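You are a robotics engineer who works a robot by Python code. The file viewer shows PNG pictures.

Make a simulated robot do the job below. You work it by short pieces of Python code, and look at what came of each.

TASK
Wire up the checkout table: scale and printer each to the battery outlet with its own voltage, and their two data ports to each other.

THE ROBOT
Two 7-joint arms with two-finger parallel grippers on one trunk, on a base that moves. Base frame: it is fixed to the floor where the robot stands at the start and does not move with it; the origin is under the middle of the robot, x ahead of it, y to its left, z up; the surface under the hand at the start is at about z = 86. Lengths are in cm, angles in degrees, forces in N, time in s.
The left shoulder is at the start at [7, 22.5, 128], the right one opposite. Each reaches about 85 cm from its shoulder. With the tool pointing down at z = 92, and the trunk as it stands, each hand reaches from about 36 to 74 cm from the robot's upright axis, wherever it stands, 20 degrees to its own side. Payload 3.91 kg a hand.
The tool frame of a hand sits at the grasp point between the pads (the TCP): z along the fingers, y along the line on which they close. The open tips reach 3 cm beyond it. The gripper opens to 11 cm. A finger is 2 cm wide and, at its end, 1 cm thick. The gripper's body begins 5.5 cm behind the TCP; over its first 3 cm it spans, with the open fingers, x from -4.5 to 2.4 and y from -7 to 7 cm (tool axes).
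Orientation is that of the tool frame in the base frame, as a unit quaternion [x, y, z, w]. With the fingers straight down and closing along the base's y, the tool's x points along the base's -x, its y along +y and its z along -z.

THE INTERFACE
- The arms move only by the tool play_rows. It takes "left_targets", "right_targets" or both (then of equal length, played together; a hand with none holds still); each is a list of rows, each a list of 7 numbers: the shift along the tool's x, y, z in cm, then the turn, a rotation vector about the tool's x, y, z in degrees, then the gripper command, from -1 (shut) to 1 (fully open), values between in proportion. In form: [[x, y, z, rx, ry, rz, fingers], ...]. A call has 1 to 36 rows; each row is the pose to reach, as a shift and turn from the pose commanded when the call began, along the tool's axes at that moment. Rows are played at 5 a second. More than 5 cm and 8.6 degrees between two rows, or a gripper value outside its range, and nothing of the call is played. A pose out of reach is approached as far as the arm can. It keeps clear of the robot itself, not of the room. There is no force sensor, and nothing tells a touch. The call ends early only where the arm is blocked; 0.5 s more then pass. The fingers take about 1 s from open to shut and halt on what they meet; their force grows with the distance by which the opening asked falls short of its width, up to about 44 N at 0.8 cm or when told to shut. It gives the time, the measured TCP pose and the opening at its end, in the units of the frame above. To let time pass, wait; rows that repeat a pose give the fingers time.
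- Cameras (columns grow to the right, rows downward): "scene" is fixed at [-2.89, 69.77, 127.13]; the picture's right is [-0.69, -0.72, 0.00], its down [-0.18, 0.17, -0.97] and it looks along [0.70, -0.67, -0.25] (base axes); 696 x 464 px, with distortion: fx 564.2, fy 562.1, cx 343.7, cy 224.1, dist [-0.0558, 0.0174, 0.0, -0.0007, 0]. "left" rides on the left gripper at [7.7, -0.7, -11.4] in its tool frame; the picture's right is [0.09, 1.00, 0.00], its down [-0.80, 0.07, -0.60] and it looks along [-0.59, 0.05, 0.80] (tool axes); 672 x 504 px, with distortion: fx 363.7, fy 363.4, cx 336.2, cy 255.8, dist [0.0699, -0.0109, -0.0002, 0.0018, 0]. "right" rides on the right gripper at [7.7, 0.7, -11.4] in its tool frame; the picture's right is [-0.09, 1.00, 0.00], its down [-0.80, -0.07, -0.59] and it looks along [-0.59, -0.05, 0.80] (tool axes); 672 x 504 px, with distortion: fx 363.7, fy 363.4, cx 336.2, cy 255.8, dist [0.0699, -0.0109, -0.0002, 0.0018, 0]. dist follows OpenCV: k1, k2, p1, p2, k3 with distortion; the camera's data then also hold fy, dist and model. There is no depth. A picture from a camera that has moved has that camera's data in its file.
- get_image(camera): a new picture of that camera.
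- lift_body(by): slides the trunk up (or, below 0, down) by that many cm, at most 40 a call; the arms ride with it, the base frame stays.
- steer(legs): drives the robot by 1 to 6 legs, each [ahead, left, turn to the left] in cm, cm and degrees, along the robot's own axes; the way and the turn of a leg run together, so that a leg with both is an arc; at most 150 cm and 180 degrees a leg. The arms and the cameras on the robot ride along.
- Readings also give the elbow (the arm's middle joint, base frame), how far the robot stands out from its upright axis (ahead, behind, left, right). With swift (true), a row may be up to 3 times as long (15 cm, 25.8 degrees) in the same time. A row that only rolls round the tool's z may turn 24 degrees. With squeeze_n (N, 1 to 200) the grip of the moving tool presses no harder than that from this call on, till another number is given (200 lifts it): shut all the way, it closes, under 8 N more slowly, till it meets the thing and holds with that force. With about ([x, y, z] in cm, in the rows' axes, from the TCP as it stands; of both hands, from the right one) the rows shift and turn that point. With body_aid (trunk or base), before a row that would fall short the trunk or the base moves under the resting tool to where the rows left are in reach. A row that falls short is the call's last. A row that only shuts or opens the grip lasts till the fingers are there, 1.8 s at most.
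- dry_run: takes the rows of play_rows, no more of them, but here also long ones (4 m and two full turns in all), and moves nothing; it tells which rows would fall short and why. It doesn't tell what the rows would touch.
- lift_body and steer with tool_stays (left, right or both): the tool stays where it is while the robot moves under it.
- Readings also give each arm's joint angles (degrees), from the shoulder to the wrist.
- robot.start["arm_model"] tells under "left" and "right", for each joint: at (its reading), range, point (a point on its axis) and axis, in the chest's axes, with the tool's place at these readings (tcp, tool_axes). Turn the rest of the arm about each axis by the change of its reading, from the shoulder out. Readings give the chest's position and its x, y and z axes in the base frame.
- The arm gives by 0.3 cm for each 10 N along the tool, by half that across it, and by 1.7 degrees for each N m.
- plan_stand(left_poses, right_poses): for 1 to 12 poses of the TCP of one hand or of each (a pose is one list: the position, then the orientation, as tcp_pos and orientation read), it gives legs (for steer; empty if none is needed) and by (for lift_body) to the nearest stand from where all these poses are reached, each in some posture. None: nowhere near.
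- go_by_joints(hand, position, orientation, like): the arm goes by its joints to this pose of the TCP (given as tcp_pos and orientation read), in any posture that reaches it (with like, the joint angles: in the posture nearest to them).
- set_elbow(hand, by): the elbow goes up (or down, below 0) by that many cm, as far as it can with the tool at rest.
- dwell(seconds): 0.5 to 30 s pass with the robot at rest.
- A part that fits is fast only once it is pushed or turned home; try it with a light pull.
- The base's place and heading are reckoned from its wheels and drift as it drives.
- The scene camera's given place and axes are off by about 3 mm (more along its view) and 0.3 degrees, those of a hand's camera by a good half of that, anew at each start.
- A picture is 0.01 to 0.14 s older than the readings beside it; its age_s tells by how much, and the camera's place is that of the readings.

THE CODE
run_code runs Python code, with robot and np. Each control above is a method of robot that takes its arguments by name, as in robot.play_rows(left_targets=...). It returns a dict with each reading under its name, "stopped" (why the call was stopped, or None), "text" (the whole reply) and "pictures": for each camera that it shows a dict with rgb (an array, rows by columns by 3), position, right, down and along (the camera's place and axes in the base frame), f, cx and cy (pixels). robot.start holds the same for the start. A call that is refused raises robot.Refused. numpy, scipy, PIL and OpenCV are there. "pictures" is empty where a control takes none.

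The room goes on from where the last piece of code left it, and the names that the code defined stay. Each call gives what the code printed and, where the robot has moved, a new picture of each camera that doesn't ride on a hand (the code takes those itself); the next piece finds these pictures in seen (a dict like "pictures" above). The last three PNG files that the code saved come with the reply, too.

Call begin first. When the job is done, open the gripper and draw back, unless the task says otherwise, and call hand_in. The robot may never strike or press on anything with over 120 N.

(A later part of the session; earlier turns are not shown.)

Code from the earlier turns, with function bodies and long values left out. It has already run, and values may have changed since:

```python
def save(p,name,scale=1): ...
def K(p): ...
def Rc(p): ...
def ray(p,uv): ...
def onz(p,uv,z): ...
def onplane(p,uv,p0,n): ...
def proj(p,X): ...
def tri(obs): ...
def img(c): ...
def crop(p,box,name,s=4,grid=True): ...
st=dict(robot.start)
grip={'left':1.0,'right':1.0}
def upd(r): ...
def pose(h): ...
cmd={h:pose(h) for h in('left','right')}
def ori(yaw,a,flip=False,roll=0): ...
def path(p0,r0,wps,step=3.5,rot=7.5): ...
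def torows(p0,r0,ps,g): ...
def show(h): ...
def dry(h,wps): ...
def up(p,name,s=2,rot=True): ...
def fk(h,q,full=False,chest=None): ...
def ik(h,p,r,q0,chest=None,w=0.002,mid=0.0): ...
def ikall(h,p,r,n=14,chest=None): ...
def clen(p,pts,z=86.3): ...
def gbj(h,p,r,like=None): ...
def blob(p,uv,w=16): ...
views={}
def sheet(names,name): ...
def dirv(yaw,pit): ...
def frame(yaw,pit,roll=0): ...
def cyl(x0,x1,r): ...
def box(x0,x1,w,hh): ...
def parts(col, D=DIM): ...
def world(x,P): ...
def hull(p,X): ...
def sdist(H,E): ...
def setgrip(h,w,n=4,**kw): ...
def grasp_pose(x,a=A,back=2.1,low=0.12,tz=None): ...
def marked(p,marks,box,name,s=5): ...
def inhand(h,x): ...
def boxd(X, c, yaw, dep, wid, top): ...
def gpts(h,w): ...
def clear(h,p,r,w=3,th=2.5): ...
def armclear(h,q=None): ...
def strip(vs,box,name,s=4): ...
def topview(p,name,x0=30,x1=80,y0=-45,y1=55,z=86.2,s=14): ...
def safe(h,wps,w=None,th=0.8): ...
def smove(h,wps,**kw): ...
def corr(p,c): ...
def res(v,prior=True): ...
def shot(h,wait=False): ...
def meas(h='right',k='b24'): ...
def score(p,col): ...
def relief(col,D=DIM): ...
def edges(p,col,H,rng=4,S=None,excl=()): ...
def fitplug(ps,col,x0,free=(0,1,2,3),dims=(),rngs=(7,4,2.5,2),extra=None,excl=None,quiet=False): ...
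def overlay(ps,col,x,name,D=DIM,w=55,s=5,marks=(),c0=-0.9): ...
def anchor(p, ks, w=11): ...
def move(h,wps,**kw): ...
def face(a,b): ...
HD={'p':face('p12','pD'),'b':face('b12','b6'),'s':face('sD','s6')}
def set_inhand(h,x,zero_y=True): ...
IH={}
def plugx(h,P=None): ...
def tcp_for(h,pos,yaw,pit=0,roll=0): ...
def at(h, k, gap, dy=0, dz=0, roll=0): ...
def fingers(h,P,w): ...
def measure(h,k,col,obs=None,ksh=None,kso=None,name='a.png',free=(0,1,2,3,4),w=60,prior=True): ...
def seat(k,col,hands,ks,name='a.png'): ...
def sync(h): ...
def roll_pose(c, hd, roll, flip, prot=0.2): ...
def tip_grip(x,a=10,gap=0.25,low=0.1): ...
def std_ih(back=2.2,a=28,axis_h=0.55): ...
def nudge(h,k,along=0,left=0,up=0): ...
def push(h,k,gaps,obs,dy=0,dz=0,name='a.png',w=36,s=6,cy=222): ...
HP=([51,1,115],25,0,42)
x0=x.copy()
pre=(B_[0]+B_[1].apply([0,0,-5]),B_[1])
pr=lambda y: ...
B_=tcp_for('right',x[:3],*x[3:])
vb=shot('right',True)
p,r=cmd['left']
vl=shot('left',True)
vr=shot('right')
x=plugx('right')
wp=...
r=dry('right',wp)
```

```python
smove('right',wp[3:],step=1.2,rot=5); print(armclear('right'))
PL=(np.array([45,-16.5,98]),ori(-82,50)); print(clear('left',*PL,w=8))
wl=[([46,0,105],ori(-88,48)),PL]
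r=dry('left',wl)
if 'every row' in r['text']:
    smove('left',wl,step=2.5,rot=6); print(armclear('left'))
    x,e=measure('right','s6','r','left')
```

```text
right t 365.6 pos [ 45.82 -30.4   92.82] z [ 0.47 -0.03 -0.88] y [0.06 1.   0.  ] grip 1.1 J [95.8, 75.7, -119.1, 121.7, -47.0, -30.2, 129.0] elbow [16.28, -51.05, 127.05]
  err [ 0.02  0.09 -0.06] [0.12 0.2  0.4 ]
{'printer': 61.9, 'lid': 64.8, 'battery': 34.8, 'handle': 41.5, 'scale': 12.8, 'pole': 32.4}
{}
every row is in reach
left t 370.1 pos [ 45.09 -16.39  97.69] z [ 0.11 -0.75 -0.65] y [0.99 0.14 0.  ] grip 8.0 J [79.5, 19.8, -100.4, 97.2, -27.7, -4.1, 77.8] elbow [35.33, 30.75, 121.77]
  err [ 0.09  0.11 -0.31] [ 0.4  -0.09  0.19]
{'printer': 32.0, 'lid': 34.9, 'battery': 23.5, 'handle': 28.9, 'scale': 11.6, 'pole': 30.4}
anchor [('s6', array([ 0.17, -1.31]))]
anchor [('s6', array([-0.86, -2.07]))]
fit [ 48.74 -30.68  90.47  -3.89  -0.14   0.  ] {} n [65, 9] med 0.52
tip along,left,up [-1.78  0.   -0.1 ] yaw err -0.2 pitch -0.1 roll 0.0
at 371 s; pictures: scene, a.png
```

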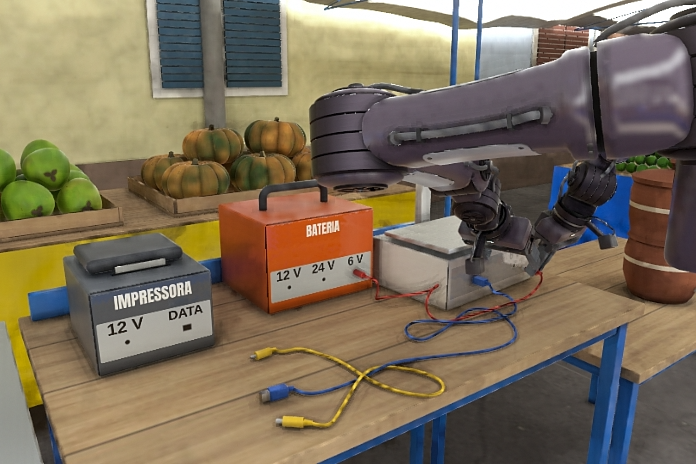

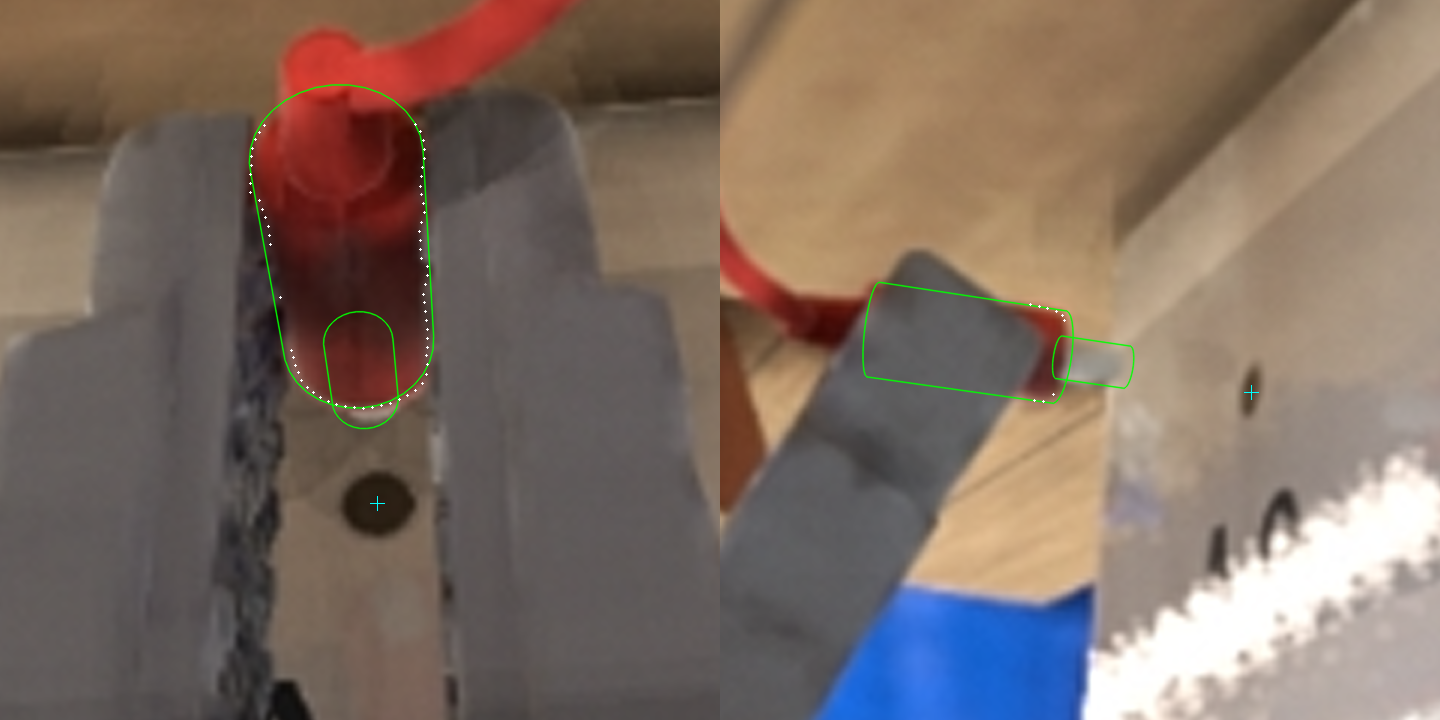

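```python
set_inhand('right',x,zero_y=False)
move('right',[at('right','s6',0.95+0.9)],step=0.4)
x,e=measure('right','s6','r','left')
```

```text
in hand [-1.46  0.    3.51] tilt 28.1
right t 371.5 pos [ 46.69 -30.45  92.88] z [ 0.47 -0.03 -0.88] y [0.06 1.   0.  ] grip 1.1 J [95.5, 74.2, -118.6, 120.0, -47.0, -29.4, 129.2] elbow [17.06, -50.83, 127.37]
  err [ 0.01  0.11 -0.08] [0.12 0.34 0.19]
anchor [('s6', array([-0.2 , -1.65]))]
anchor [('s6', array([-0.7, -2.5]))]
fit [ 49.52 -30.69  90.62  -4.06  -0.24   0.  ] {} n [67, 8] med 0.62
tip along,left,up [-1.01  0.03  0.05] yaw err -0.4 pitch -0.2 roll 0.0
at 372 s; pictures: scene, a.png
```

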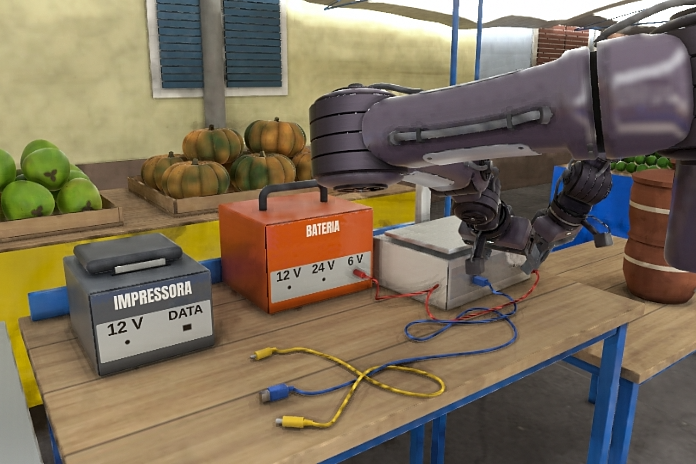

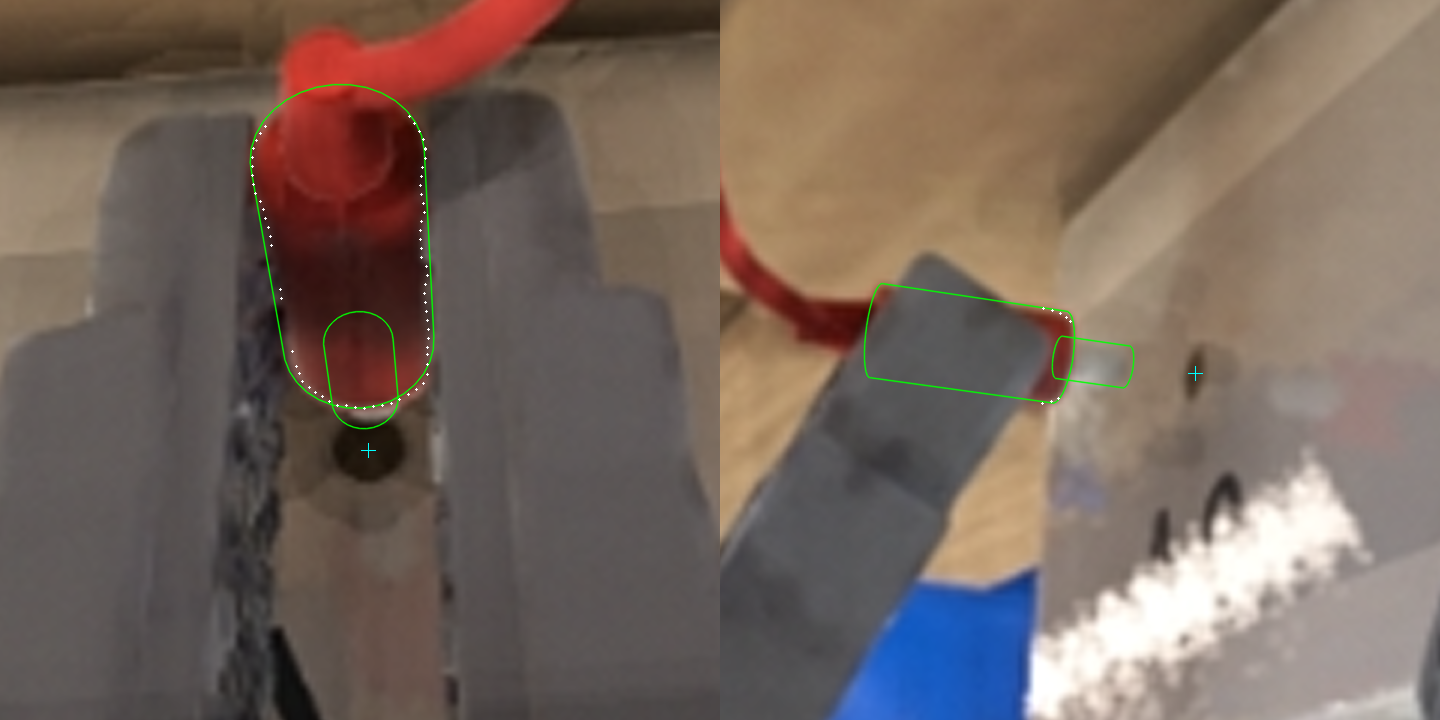

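```python
nudge('right','s6',-0.08,0.02,0.03)
push('right','s6',[0.9,0.5,0.1,-0.2],'left',cy=210)
```

```text
gap 0.9 lag along,left,up [ 0.09  0.04 -0.12] rot [0.12 0.34 0.19] grip 1.1
gap 0.5 lag along,left,up [-0.04 -0.05 -0.04] rot [0.04 0.35 0.05] grip 1.1
gap 0.1 lag along,left,up [-0.2  -0.18 -0.1 ] rot [0.14 0.71 0.19] grip 1.1
gap -0.2 lag along,left,up [-0.4  -0.07 -0.05] rot [0.05 0.71 0.05] grip 1.1
at 378 s; pictures: scene, a.png
```

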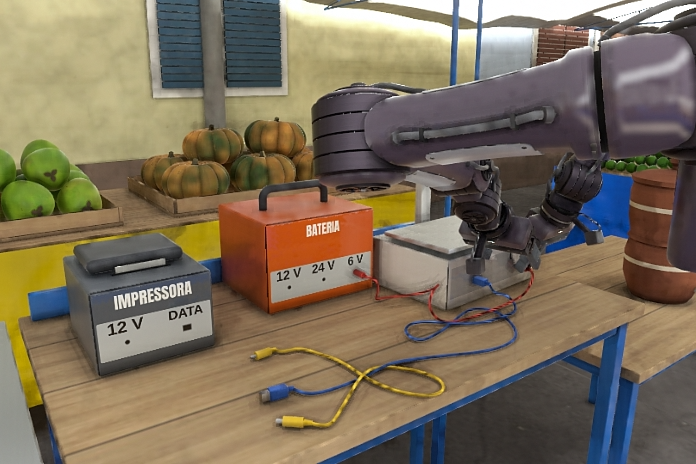

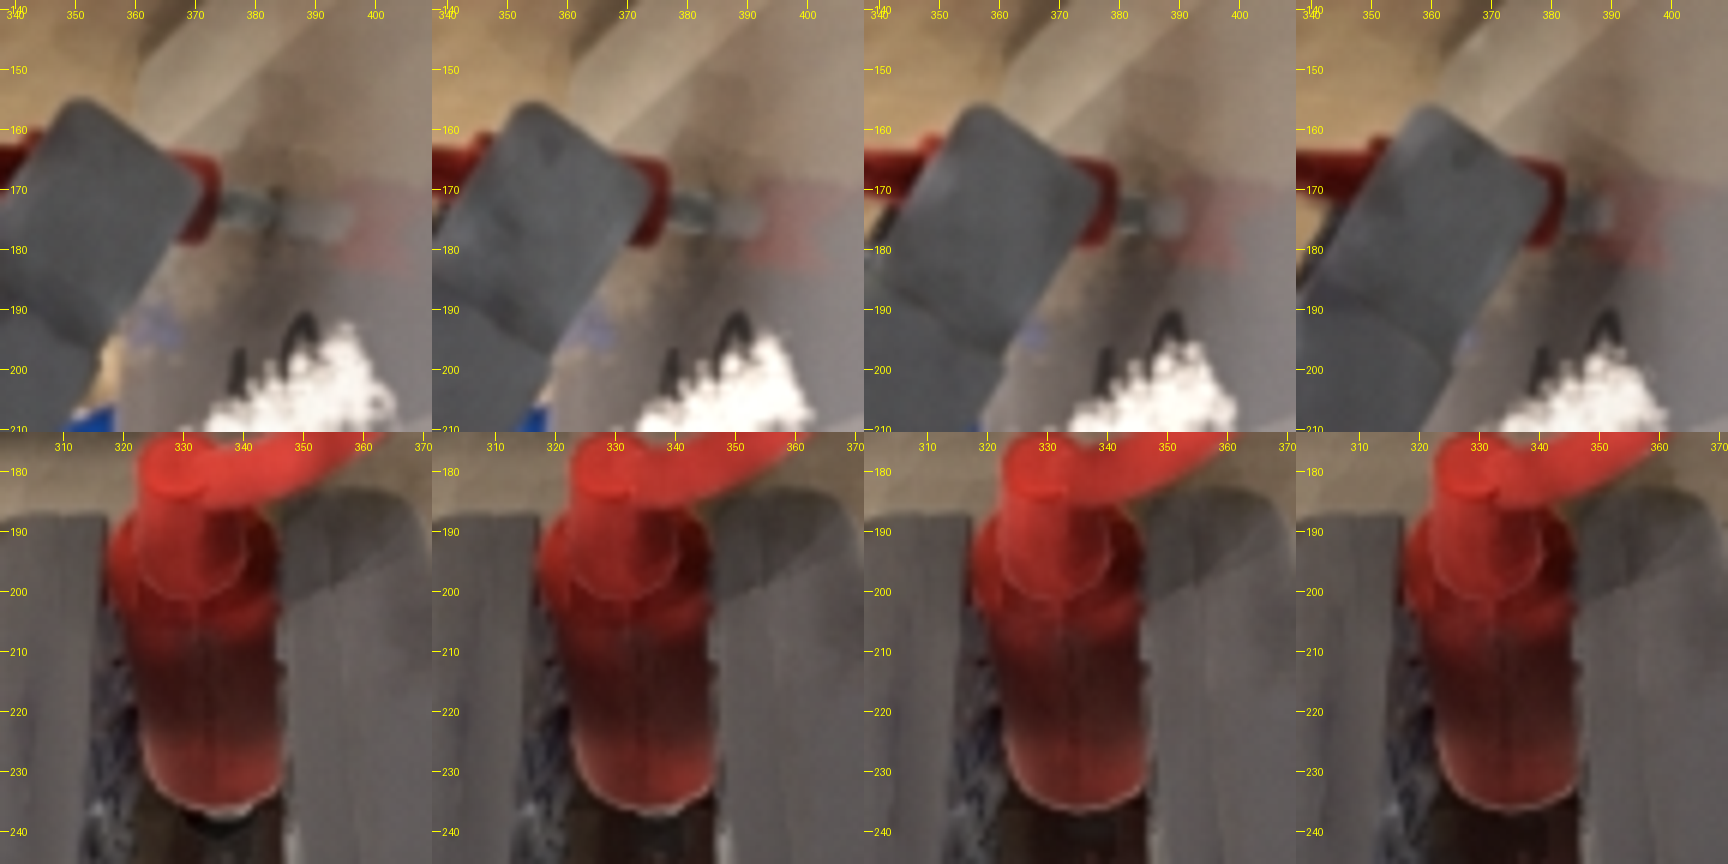

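```python
push('right','s6',[-0.45,-0.7,-0.9,0.15],'left',cy=210,dy=-0.04,dz=-0.02)
```

```text
gap -0.45 lag along,left,up [-0.27  0.06  0.01] rot [0.11 0.71 0.3 ] grip 1.1
gap -0.7 lag along,left,up [-0.48  0.06  0.02] rot [ 0.09  0.96 -0.06] grip 1.1
gap -0.9 lag along,left,up [-0.67  0.06  0.03] rot [0.15 1.18 0.19] grip 1.1
gap 0.15 lag along,left,up [ 0.33  0.07 -0.03] rot [0.03 0.01 0.05] grip 1.1
at 384 s; pictures: scene, a.png
```

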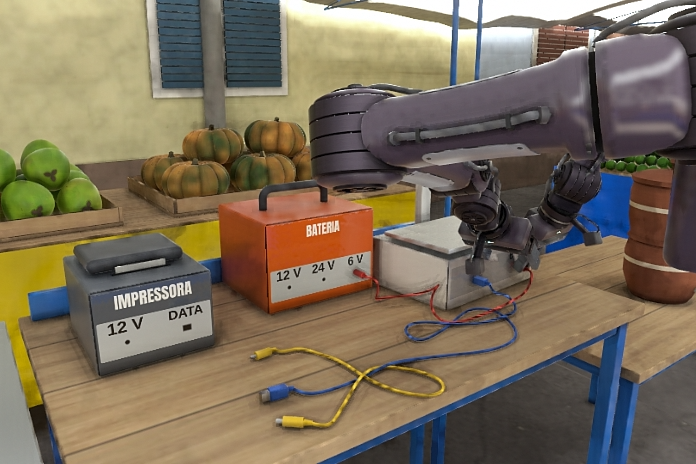

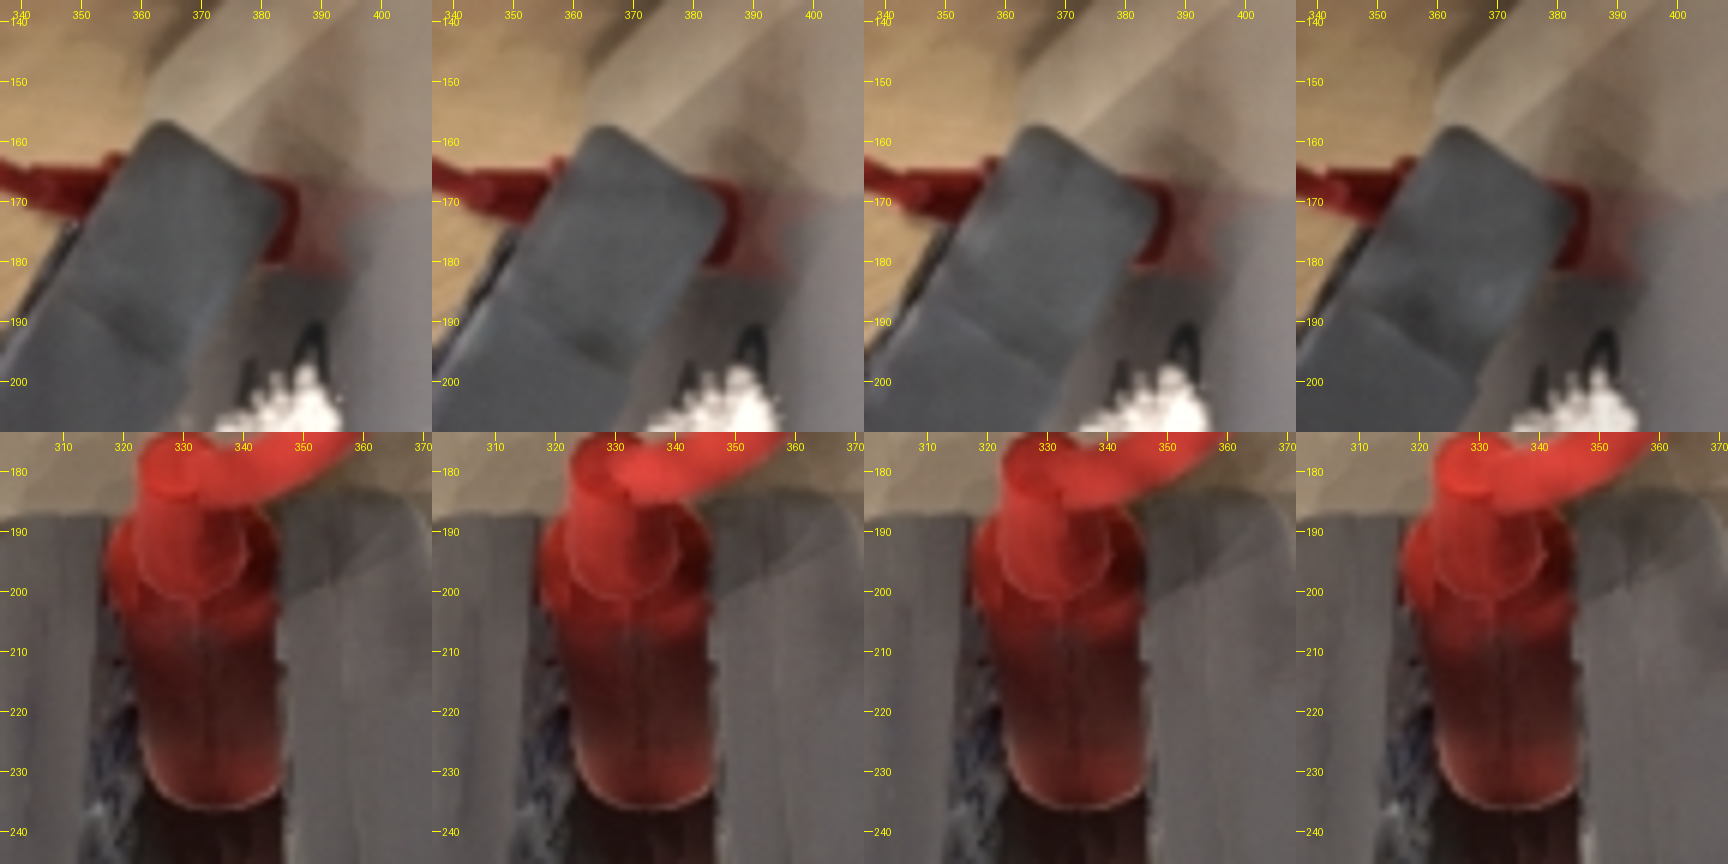

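```python
for g in(-0.6,-0.15): move('right',[at('right','s6',g,-0.02,-0.02)],step=0.2,quiet=True)
setgrip('right',2.6,4)
p,r=cmd['right']; move('right',[(p+r.apply([0,0,-6]),r)],step=1.2)
seat('s6','r',['left','right'],[[],[]])
vl=shot('left'); crop(vl,(0,0,672,330),'b.png',2)
```

```text
right grip 2.56
right t 388.4 pos [ 45.98 -30.58  98.17] z [ 0.47 -0.02 -0.88] y [0.06 1.   0.  ] grip 2.56 J [99.4, 78.3, -111.6, 125.6, -58.4, -26.6, 134.0] elbow [14.87, -51.46, 127.9]
  err [ 0.05 -0.01 -0.04] [ 0.25 -0.24  0.11]
fit [ 51.57 -30.92  90.32  -3.68   0.     0.  ] {} n [46, 56] med 0.14
front face along,left,up [ 0.11 -0.06 -0.24]
at 389 s; pictures: scene, a.png, b.png
```

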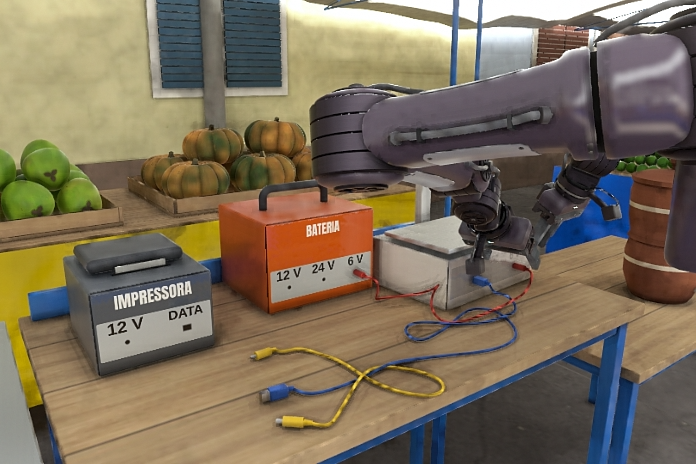

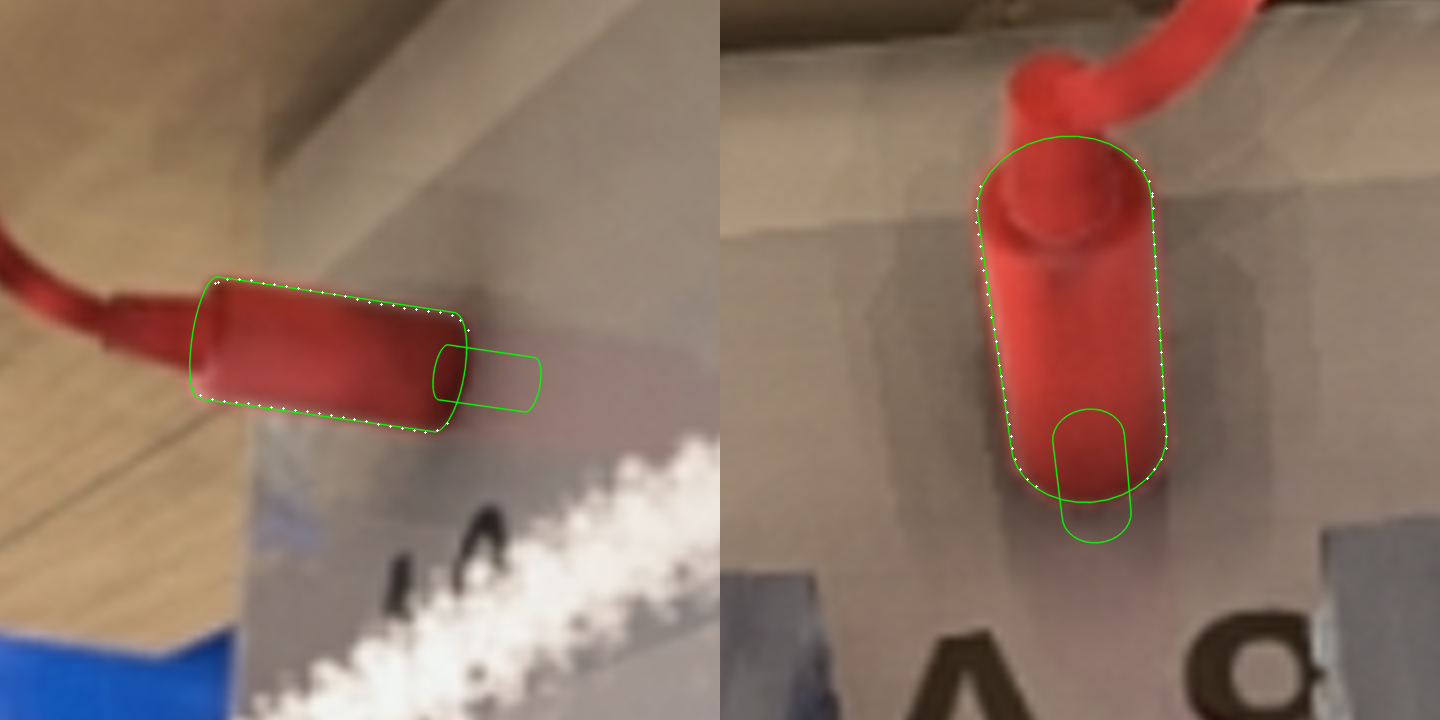

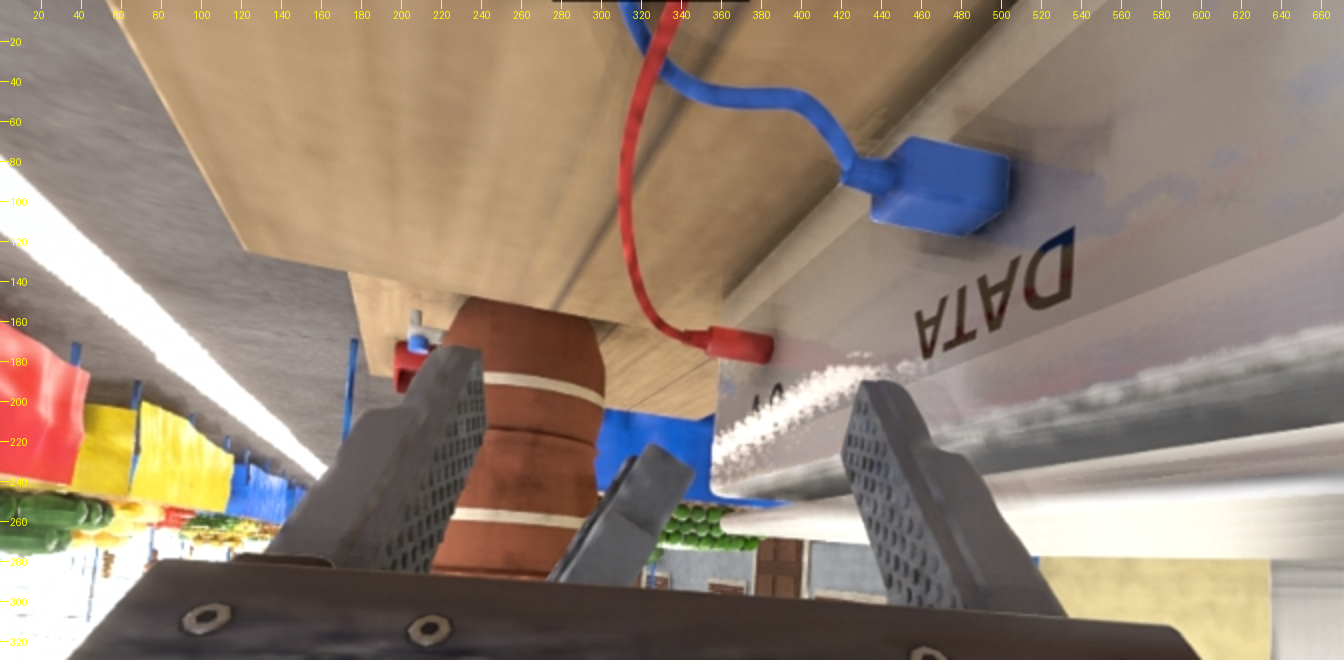

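```python
smove('right',[([45,-31,108],ori(5,26))],step=2.5,quiet=True)
smove('left',[([45,-8,104],ori(-75,45)),([48,20,105],ori(-25,12))],step=2.5)
v=shot('left',True); views['top2']=v; crop(v,(0,0,672,330),'a.png',2)
xYR=np.r_[46.0,33.0,86.6,50,0,0]
gp,gr=grasp_pose(xYR,back=2.15,low=0.1)
for hd in(50,35):
    x=xYR.copy(); x[3]=hd; P=grasp_pose(x,back=2.15,low=0.1); print(hd); ikall('left',*P,8)
```

```text
left t 394.5 pos [ 48.08  20.08 105.18] z [ 0.19 -0.09 -0.98] y [0.42 0.91 0.  ] grip 8.0 J [110.2, 53.2, -106.7, 113.7, -74.9, 3.6, 125.5] elbow [25.7, 45.33, 133.04]
  err [0.08 0.08 0.18] [ 0.13 -0.26  0.05]
50
   q [ -6.  20.   2. 116. -45. -93.  98.] margin 22 elbow [ 6. 33. 99.]
   q [  0.  37. -30. 115.  54. -94.  32.] margin 21 elbow [  9.  39. 102.]
   q [  96.   50. -126.  113.  -69.  -34. -157.] margin 15 elbow [ 27.  44. 128.]
35
   q [-10.  19.   8. 118. -52. -84.  87.] margin 26 elbow [ 4. 32. 99.]
   q [ 48.  66. -70. 116. -72. -50. 165.] margin 7 elbow [ 18.  49. 118.]
   q [ -62.  141.   21.  119.  -42.  -30. -168.] margin 4 elbow [ 29.  41. 136.]
at 395 s; pictures: scene, a.png
```

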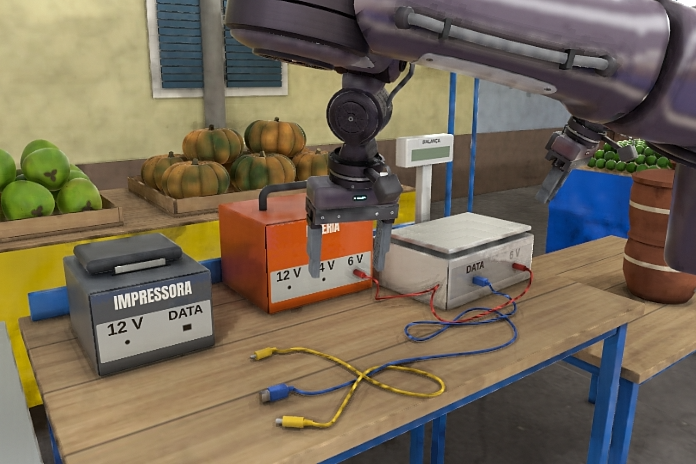

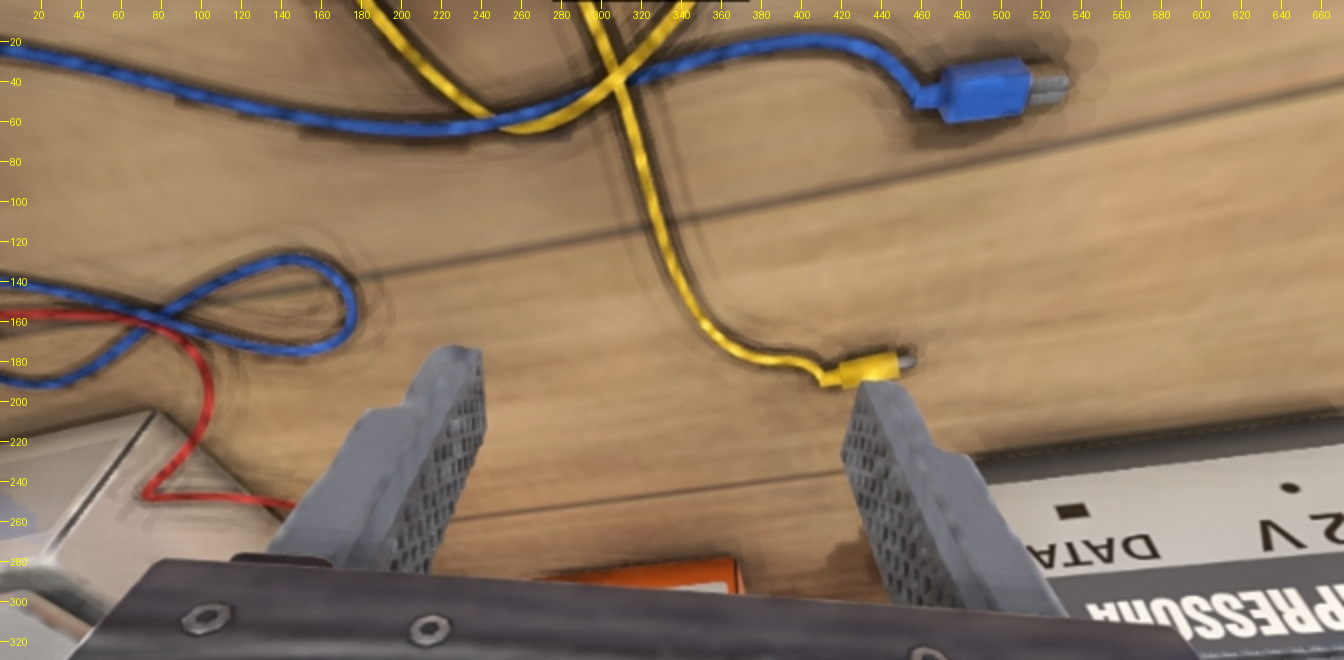

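```python
xYR,_=fitplug([views['y2']],'y',xYR,free=(0,1,3),rngs=(14,8,4,2))
x=xYR.copy(); x[3]=min(x[3],42); gp,gr=grasp_pose(x,back=2.15,low=0.1)
IH['left']=std_ih(back=2.15,axis_h=0.5)
w1=[([46,28,98],ori(10,24)),(gp+[0,0,3.5],gr)]
w2=[tcp_for('left',[49,27,99],30),tcp_for('left',[56,18,104],12),tcp_for('left',[65,13,97],-5),at('left','b12',2.9)]
dry('left',w1+[(gp,gr)]+w2)
grip['left']=3/11*2-1
smove('left',w1,step=2); sync('left')
v=shot('left',True); xYR,_=fitplug([v],'y',xYR,free=(0,1,3)); overlay([v],'y',xYR,'a.png',w=80)
```

```text
fit [46.11 33.53 86.6  49.3   0.    0.  ] {} n [63] med 0.47
left hand would fall short: row 4, 6, 7 (row 4: joint 5, 7 at its end (1 is at the shoulder); short by 1.5 cm and 8.0 degrees; another posture of the arm reaches the last pose; with body_aid the robot looks for a place from which the rows are in reach)
!!! t: 398.5
left_tcp_pos: [44.78, 30.91, 94.2]
left_orientation: [-0.274, 0.933, 0.069, 0.222]
left_grip_width: 3.0
left_joint angles: [61.4, 65.9, -74.0, 119.4, -83.3, -41.8, 172.7]
left_elbow: [19.74, 49.09, 120.82]
left hand out of reach, approached as far as the arm can: row 10 (row 10: joint 5, 7 at its end (1 is at the shoulder); short by 0.4 cm and 3.0 degrees)
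right_tcp_pos: [45.17, -30.82, 107.96]
right_orientation: [-0.041, 0.974, 0.01, 0.224]
right_grip_width: 2.56
right_joint angles: [115.6, 81.6, -105.8, 128.3, -75.6, -8.4, 131.0]
right_elbow: [12.82, -51.81, 129.07]
left joints allow a turn about the tool's z of: [350.0, 0.0]
trunk travel left (down, up): [-76.5, 17.5]
robot x, y, heading: [0.03, 0.17, 0.0]
stands out: [47.9, 26.5, 56.3, 58.9]
chest position: [0.44, -0.03, 126.94]
chest axes: [[1.0, 0.0, -0.0032], [0.0, 1.0, 0.0002], [0.0032, -0.0002, 1.0]]
Traceback (most recent call last):
  File "code86", line 9, in <module>
    smove('left',w1,step=2); sync('left')
    ~~~~~^^^^^^^^^^^^^^^^^^
  File "code27", line 13, in smove
    safe(h,wps); return move(h,wps,**kw)
                        ~~~~^^^^^^^^^^^^
  File "code34", line 5, in move
    kw.setdefault('fromcmd',True); return _move(h,wps,**kw)
                                          ~~~~~^^^^^^^^^^^^
  File "code7", line 12, in move
    print('!!!',r['text']); cmd[h]=pose(h); raise RuntimeError('move fell short')
                                            ^^^^^^^^^^^^^^^^^^^^^^^^^^^^^^^^^^^^^
RuntimeError: move fell short
at 398 s; pictures: scene
```

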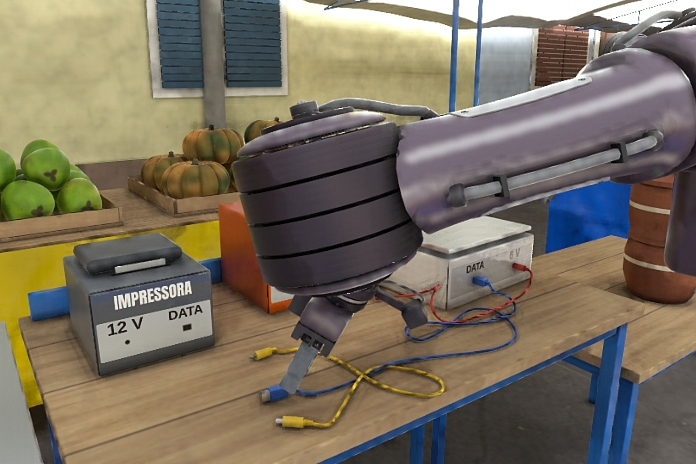

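```python
def skew_grasp(xp,hd,back=2.15,a=28):
    x=xp.copy(); x[3]=hd; x[:3]=xp[:3]-dirv(xp[3],0)*1.7+dirv(hd,0)*1.7; return grasp_pose(x,a=a,back=back,low=0.1)
gp,gr=skew_grasp(xYR,29)
w1=[(gp+[0,0,3],gr)]
r=dry('left',w1+[(gp,gr)]+[tcp_for('left',[50,28,99],18)]+w2[1:])
if 'every row' in r['text']:
    smove('left',w1,step=1.5); sync('left')
    v=shot('left',True); xYR,_=fitplug([v],'y',xYR,free=(0,1,3)); overlay([v],'y',xYR,'a.png',w=80)
```

```text
every row is in reach
left t 399.4 pos [43.94 31.84 92.22] z [ 0.41  0.23 -0.88] y [-0.49  0.87 -0.  ] grip 3.0 J [57.3, 70.8, -75.4, 121.0, -71.9, -44.6, 161.9] elbow [17.05, 50.5, 121.17]
  err [-0.21  0.08  0.  ] [ 0.08 -0.34  0.25]
sync [-0.12  0.09  0.03] [-0.03 -0.37  0.23]
fit [45.82 33.3  86.6  40.32  0.    0.  ] {} n [83] med 0.44
at 404 s; pictures: scene, a.png
```

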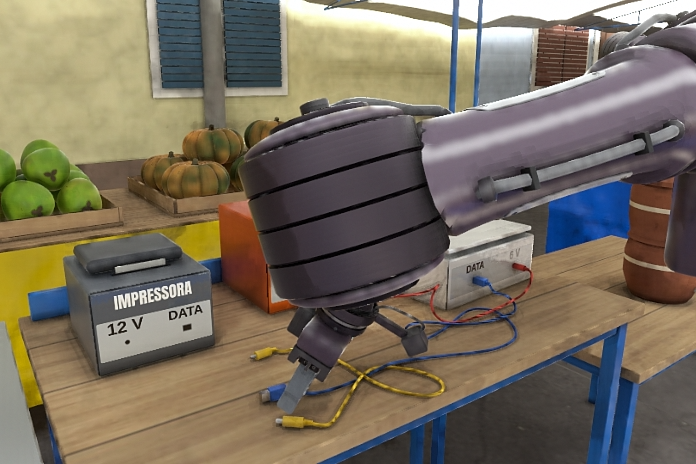

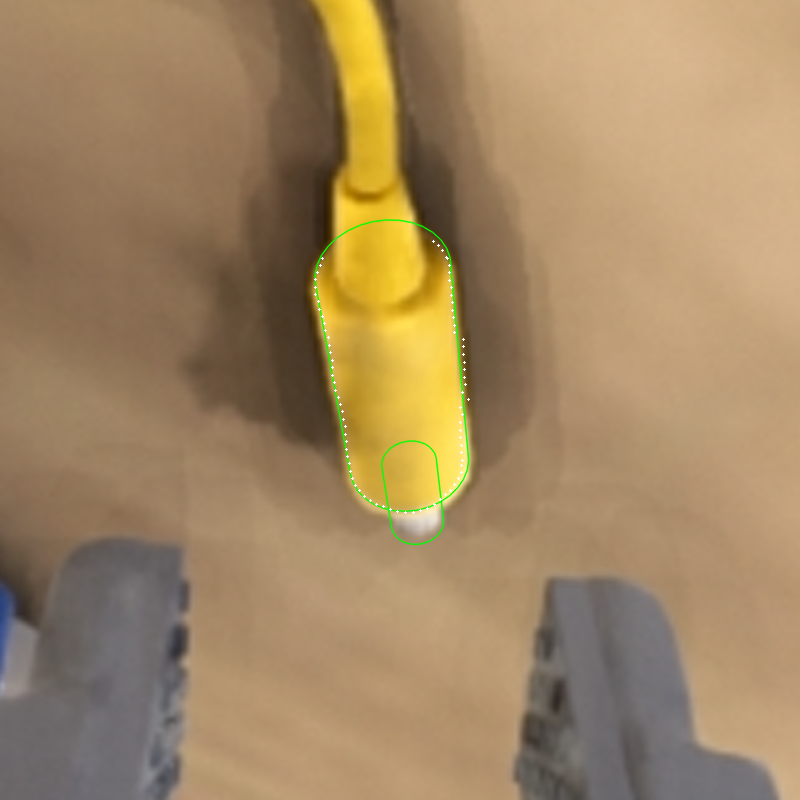

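```python
xYR[3]=43; xYR[:2]+=0.06*dirv(43,0)[:2]
gp,gr=skew_grasp(xYR,30)
move('left',[(gp+[0,0,1.2],gr)],step=1.2,quiet=True); move('left',[(gp,gr)],step=0.4)
v1=shot('left',True)
setgrip('left',0,6); v2=shot('left')
IH['left']=std_ih(back=2.15,axis_h=0.5)
w2=[tcp_for('left',[47.5,31,91],25),tcp_for('left',[50,27,99],18),tcp_for('left',[56,18,104],10),tcp_for('left',[65,13,97],-5),at('left','b12',2.9)]
smove('left',w2,step=1.8,rot=5)
v3=shot('left',True); strip([v1,v2,v3],(280,130,400,270),'a.png'); print(armclear('left'))
PR=(np.array([64.5,-2,101.5]),ori(72,50)); print(clear('right',*PR,w=8))
wr=[([52,-18,110],ori(35,38)),([62,-5,106],ori(65,48)),PR]
r=dry('right',wr)
```

```text
left t 406.0 pos [43.82 31.63 89.16] z [ 0.41  0.24 -0.88] y [-0.5   0.87  0.  ] grip 3.0 J [53.7, 69.4, -77.3, 118.1, -65.8, -47.6, 158.4] elbow [17.26, 49.89, 119.95]
  err [ 0.05 -0.07 -0.06] [ 0.21  0.16 -0.32]
left grip 1.1
left t 415.1 pos [68.11 10.87 93.  ] z [ 0.46 -0.07 -0.88] y [ 0.14  0.99 -0.  ] grip 1.1 J [89.9, 21.0, -110.6, 67.0, -48.9, -9.9, 128.7] elbow [35.83, 31.38, 125.73]
  err [ 0.1  -0.1  -0.14] [-0.19  0.16  0.16]
{'printer': 16.3, 'lid': 18.4, 'battery': 10.3, 'handle': 15.2, 'scale': 19.6, 'pole': 27.9}
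{'cam-scale': 1.4}
every row is in reach
at 416 s; pictures: scene, a.png
```

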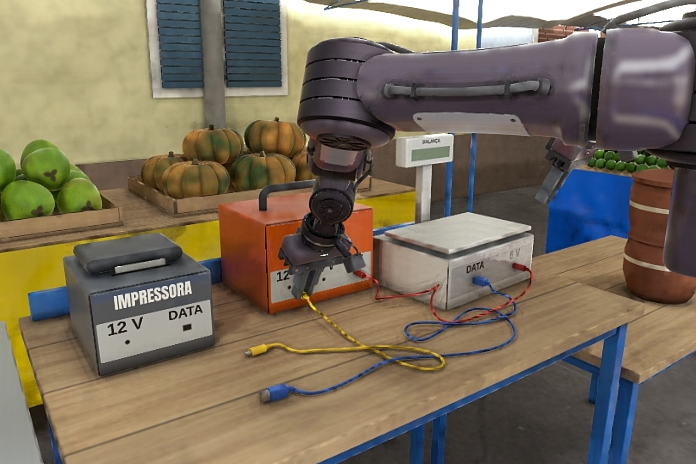

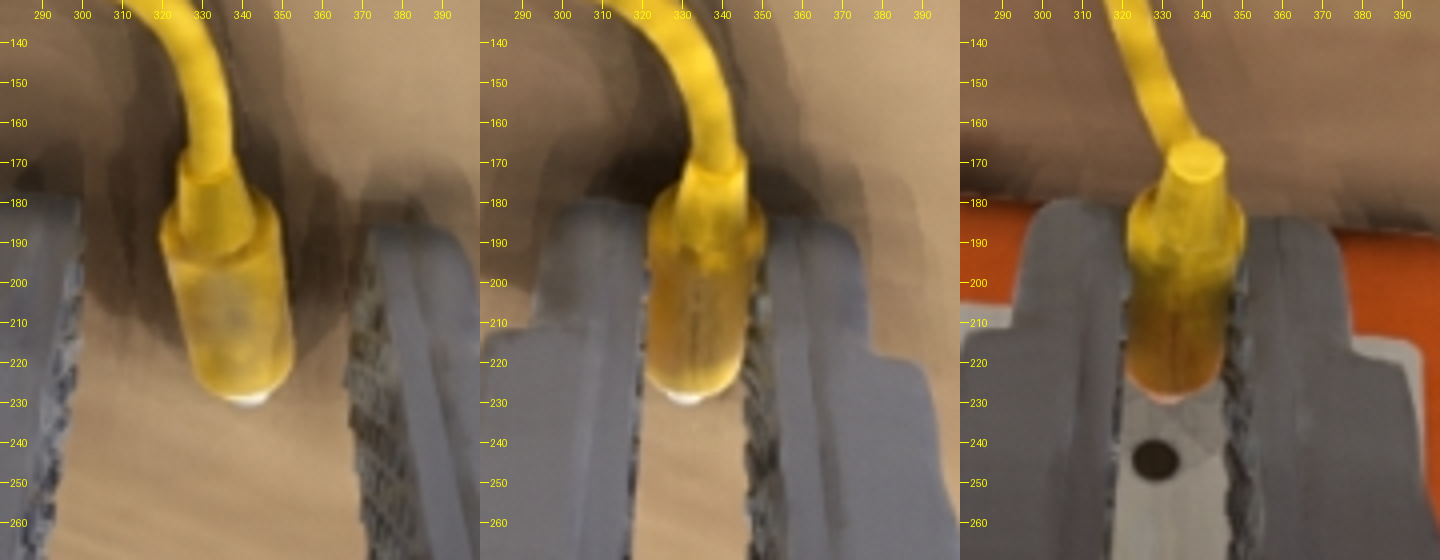

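```python
PR=(np.array([64.5,-2,102.3]),ori(72,50)); wr[-1]=PR
grip['right']=8/11*2-1
safe('right',wr,w=8); smove('right',wr,step=2.5,rot=6); print(armclear('right'))
x,e=measure('left','b12','y','right',kso=['b12'])
v=shot('right'); crop(v,(0,0,672,330),'b.png',2)
```

```text
right t 419.5 pos [ 64.51  -1.79 102.37] z [ 0.24  0.73 -0.64] y [-0.95  0.31  0.  ] grip 8.03 J [91.2, 31.6, -106.3, 75.4, -26.9, 24.2, 74.9] elbow [33.51, -36.55, 127.03]
  err [0.01 0.21 0.07] [0.05 0.01 0.06]
{'printer': 41.8, 'lid': 43.2, 'battery': 11.7, 'handle': 15.4, 'scale': 10.5, 'pole': 10.5}
anchor [('b12', array([1.47, 0.51]))]
anchor [('b12', array([-1.12, -0.86]))]
fit [70.73 10.66 90.51 -7.55 -0.59  0.  ] {} n [74, 10] med 0.37
tip along,left,up [-1.89  0.1  -0.02] yaw err 0.8 pitch -0.6 roll 0.0
at 420 s; pictures: scene, a.png, b.png
```

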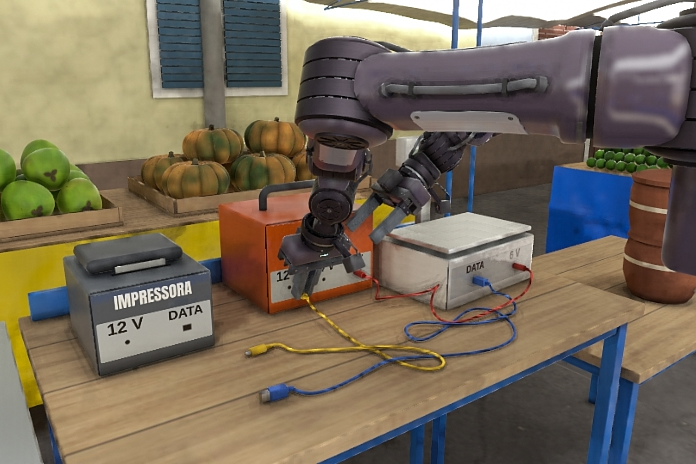

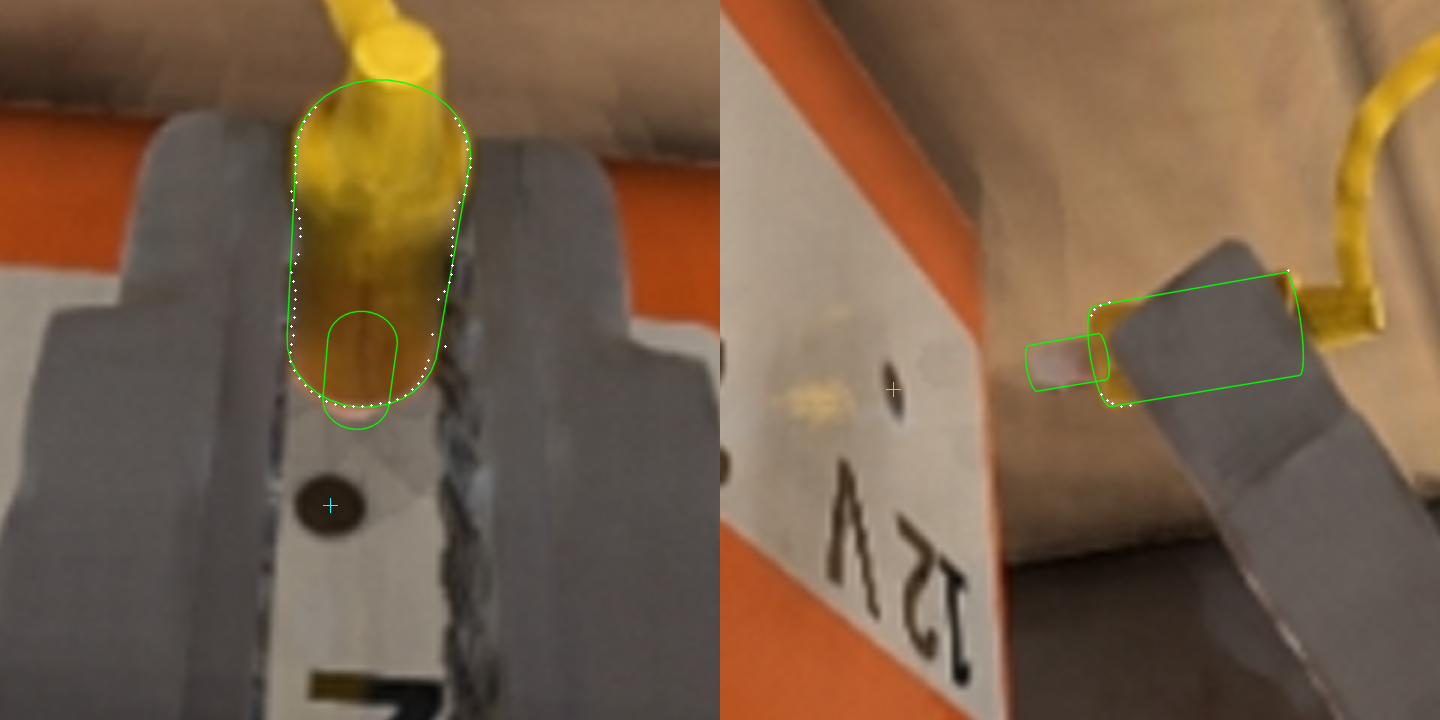

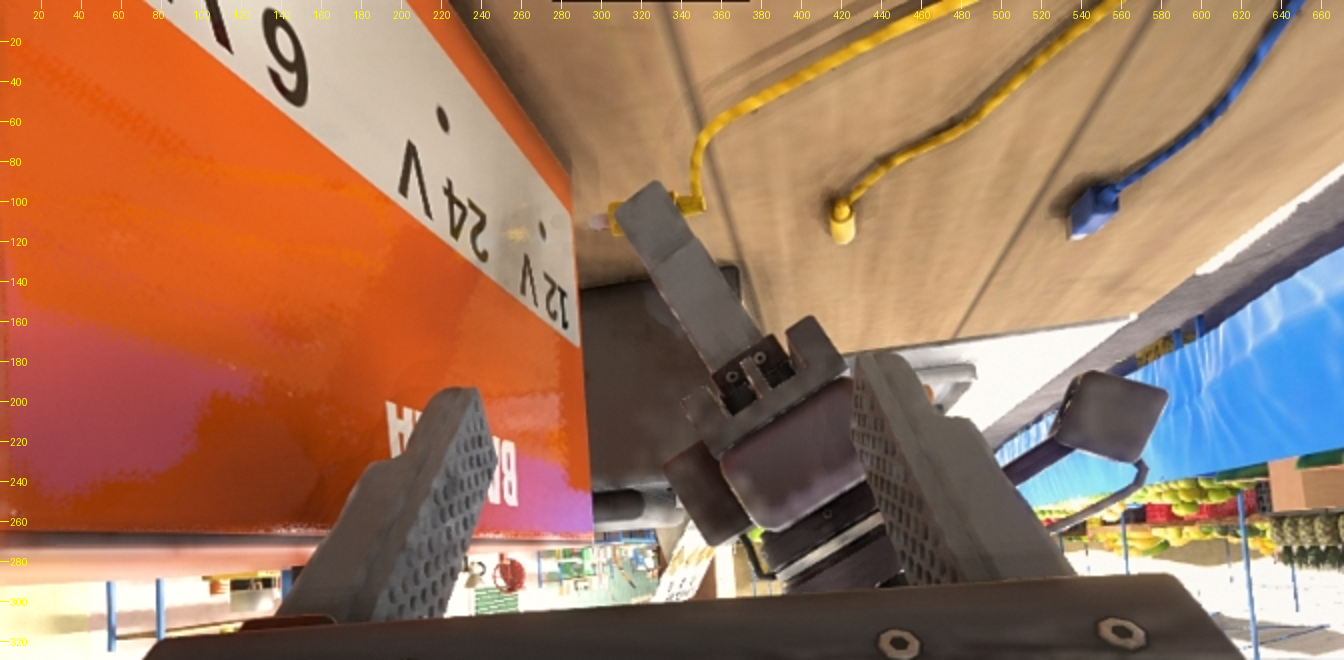

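```python
x[3]=(x[3]+HD['b'])/2; x[4]/=2
set_inhand('left',x,zero_y=False)
move('left',[at('left','b12',0.95+0.9)],step=0.4)
x,e=measure('left','b12','y','right',kso=['b12'])
```

```text
in hand [-1.18  0.09  3.61] tilt 28.3
left t 421.6 pos [68.9  10.69 93.09] z [ 0.47 -0.07 -0.88] y [0.15 0.99 0.  ] grip 1.1 J [89.3, 19.3, -110.7, 64.2, -48.5, -9.3, 127.4] elbow [36.15, 30.92, 126.11]
  err [-0.07 -0.07 -0.05] [ 0.22  0.18 -0.05]
anchor [('b12', array([-0.47, -0.82]))]
anchor [('b12', array([-1.37, -1.32]))]
fit [71.61 10.44 90.5  -7.88 -0.35  0.  ] {} n [72, 10] med 0.41
tip along,left,up [-0.99  0.01 -0.03] yaw err 0.5 pitch -0.3 roll 0.0
at 422 s; pictures: scene, a.png
```

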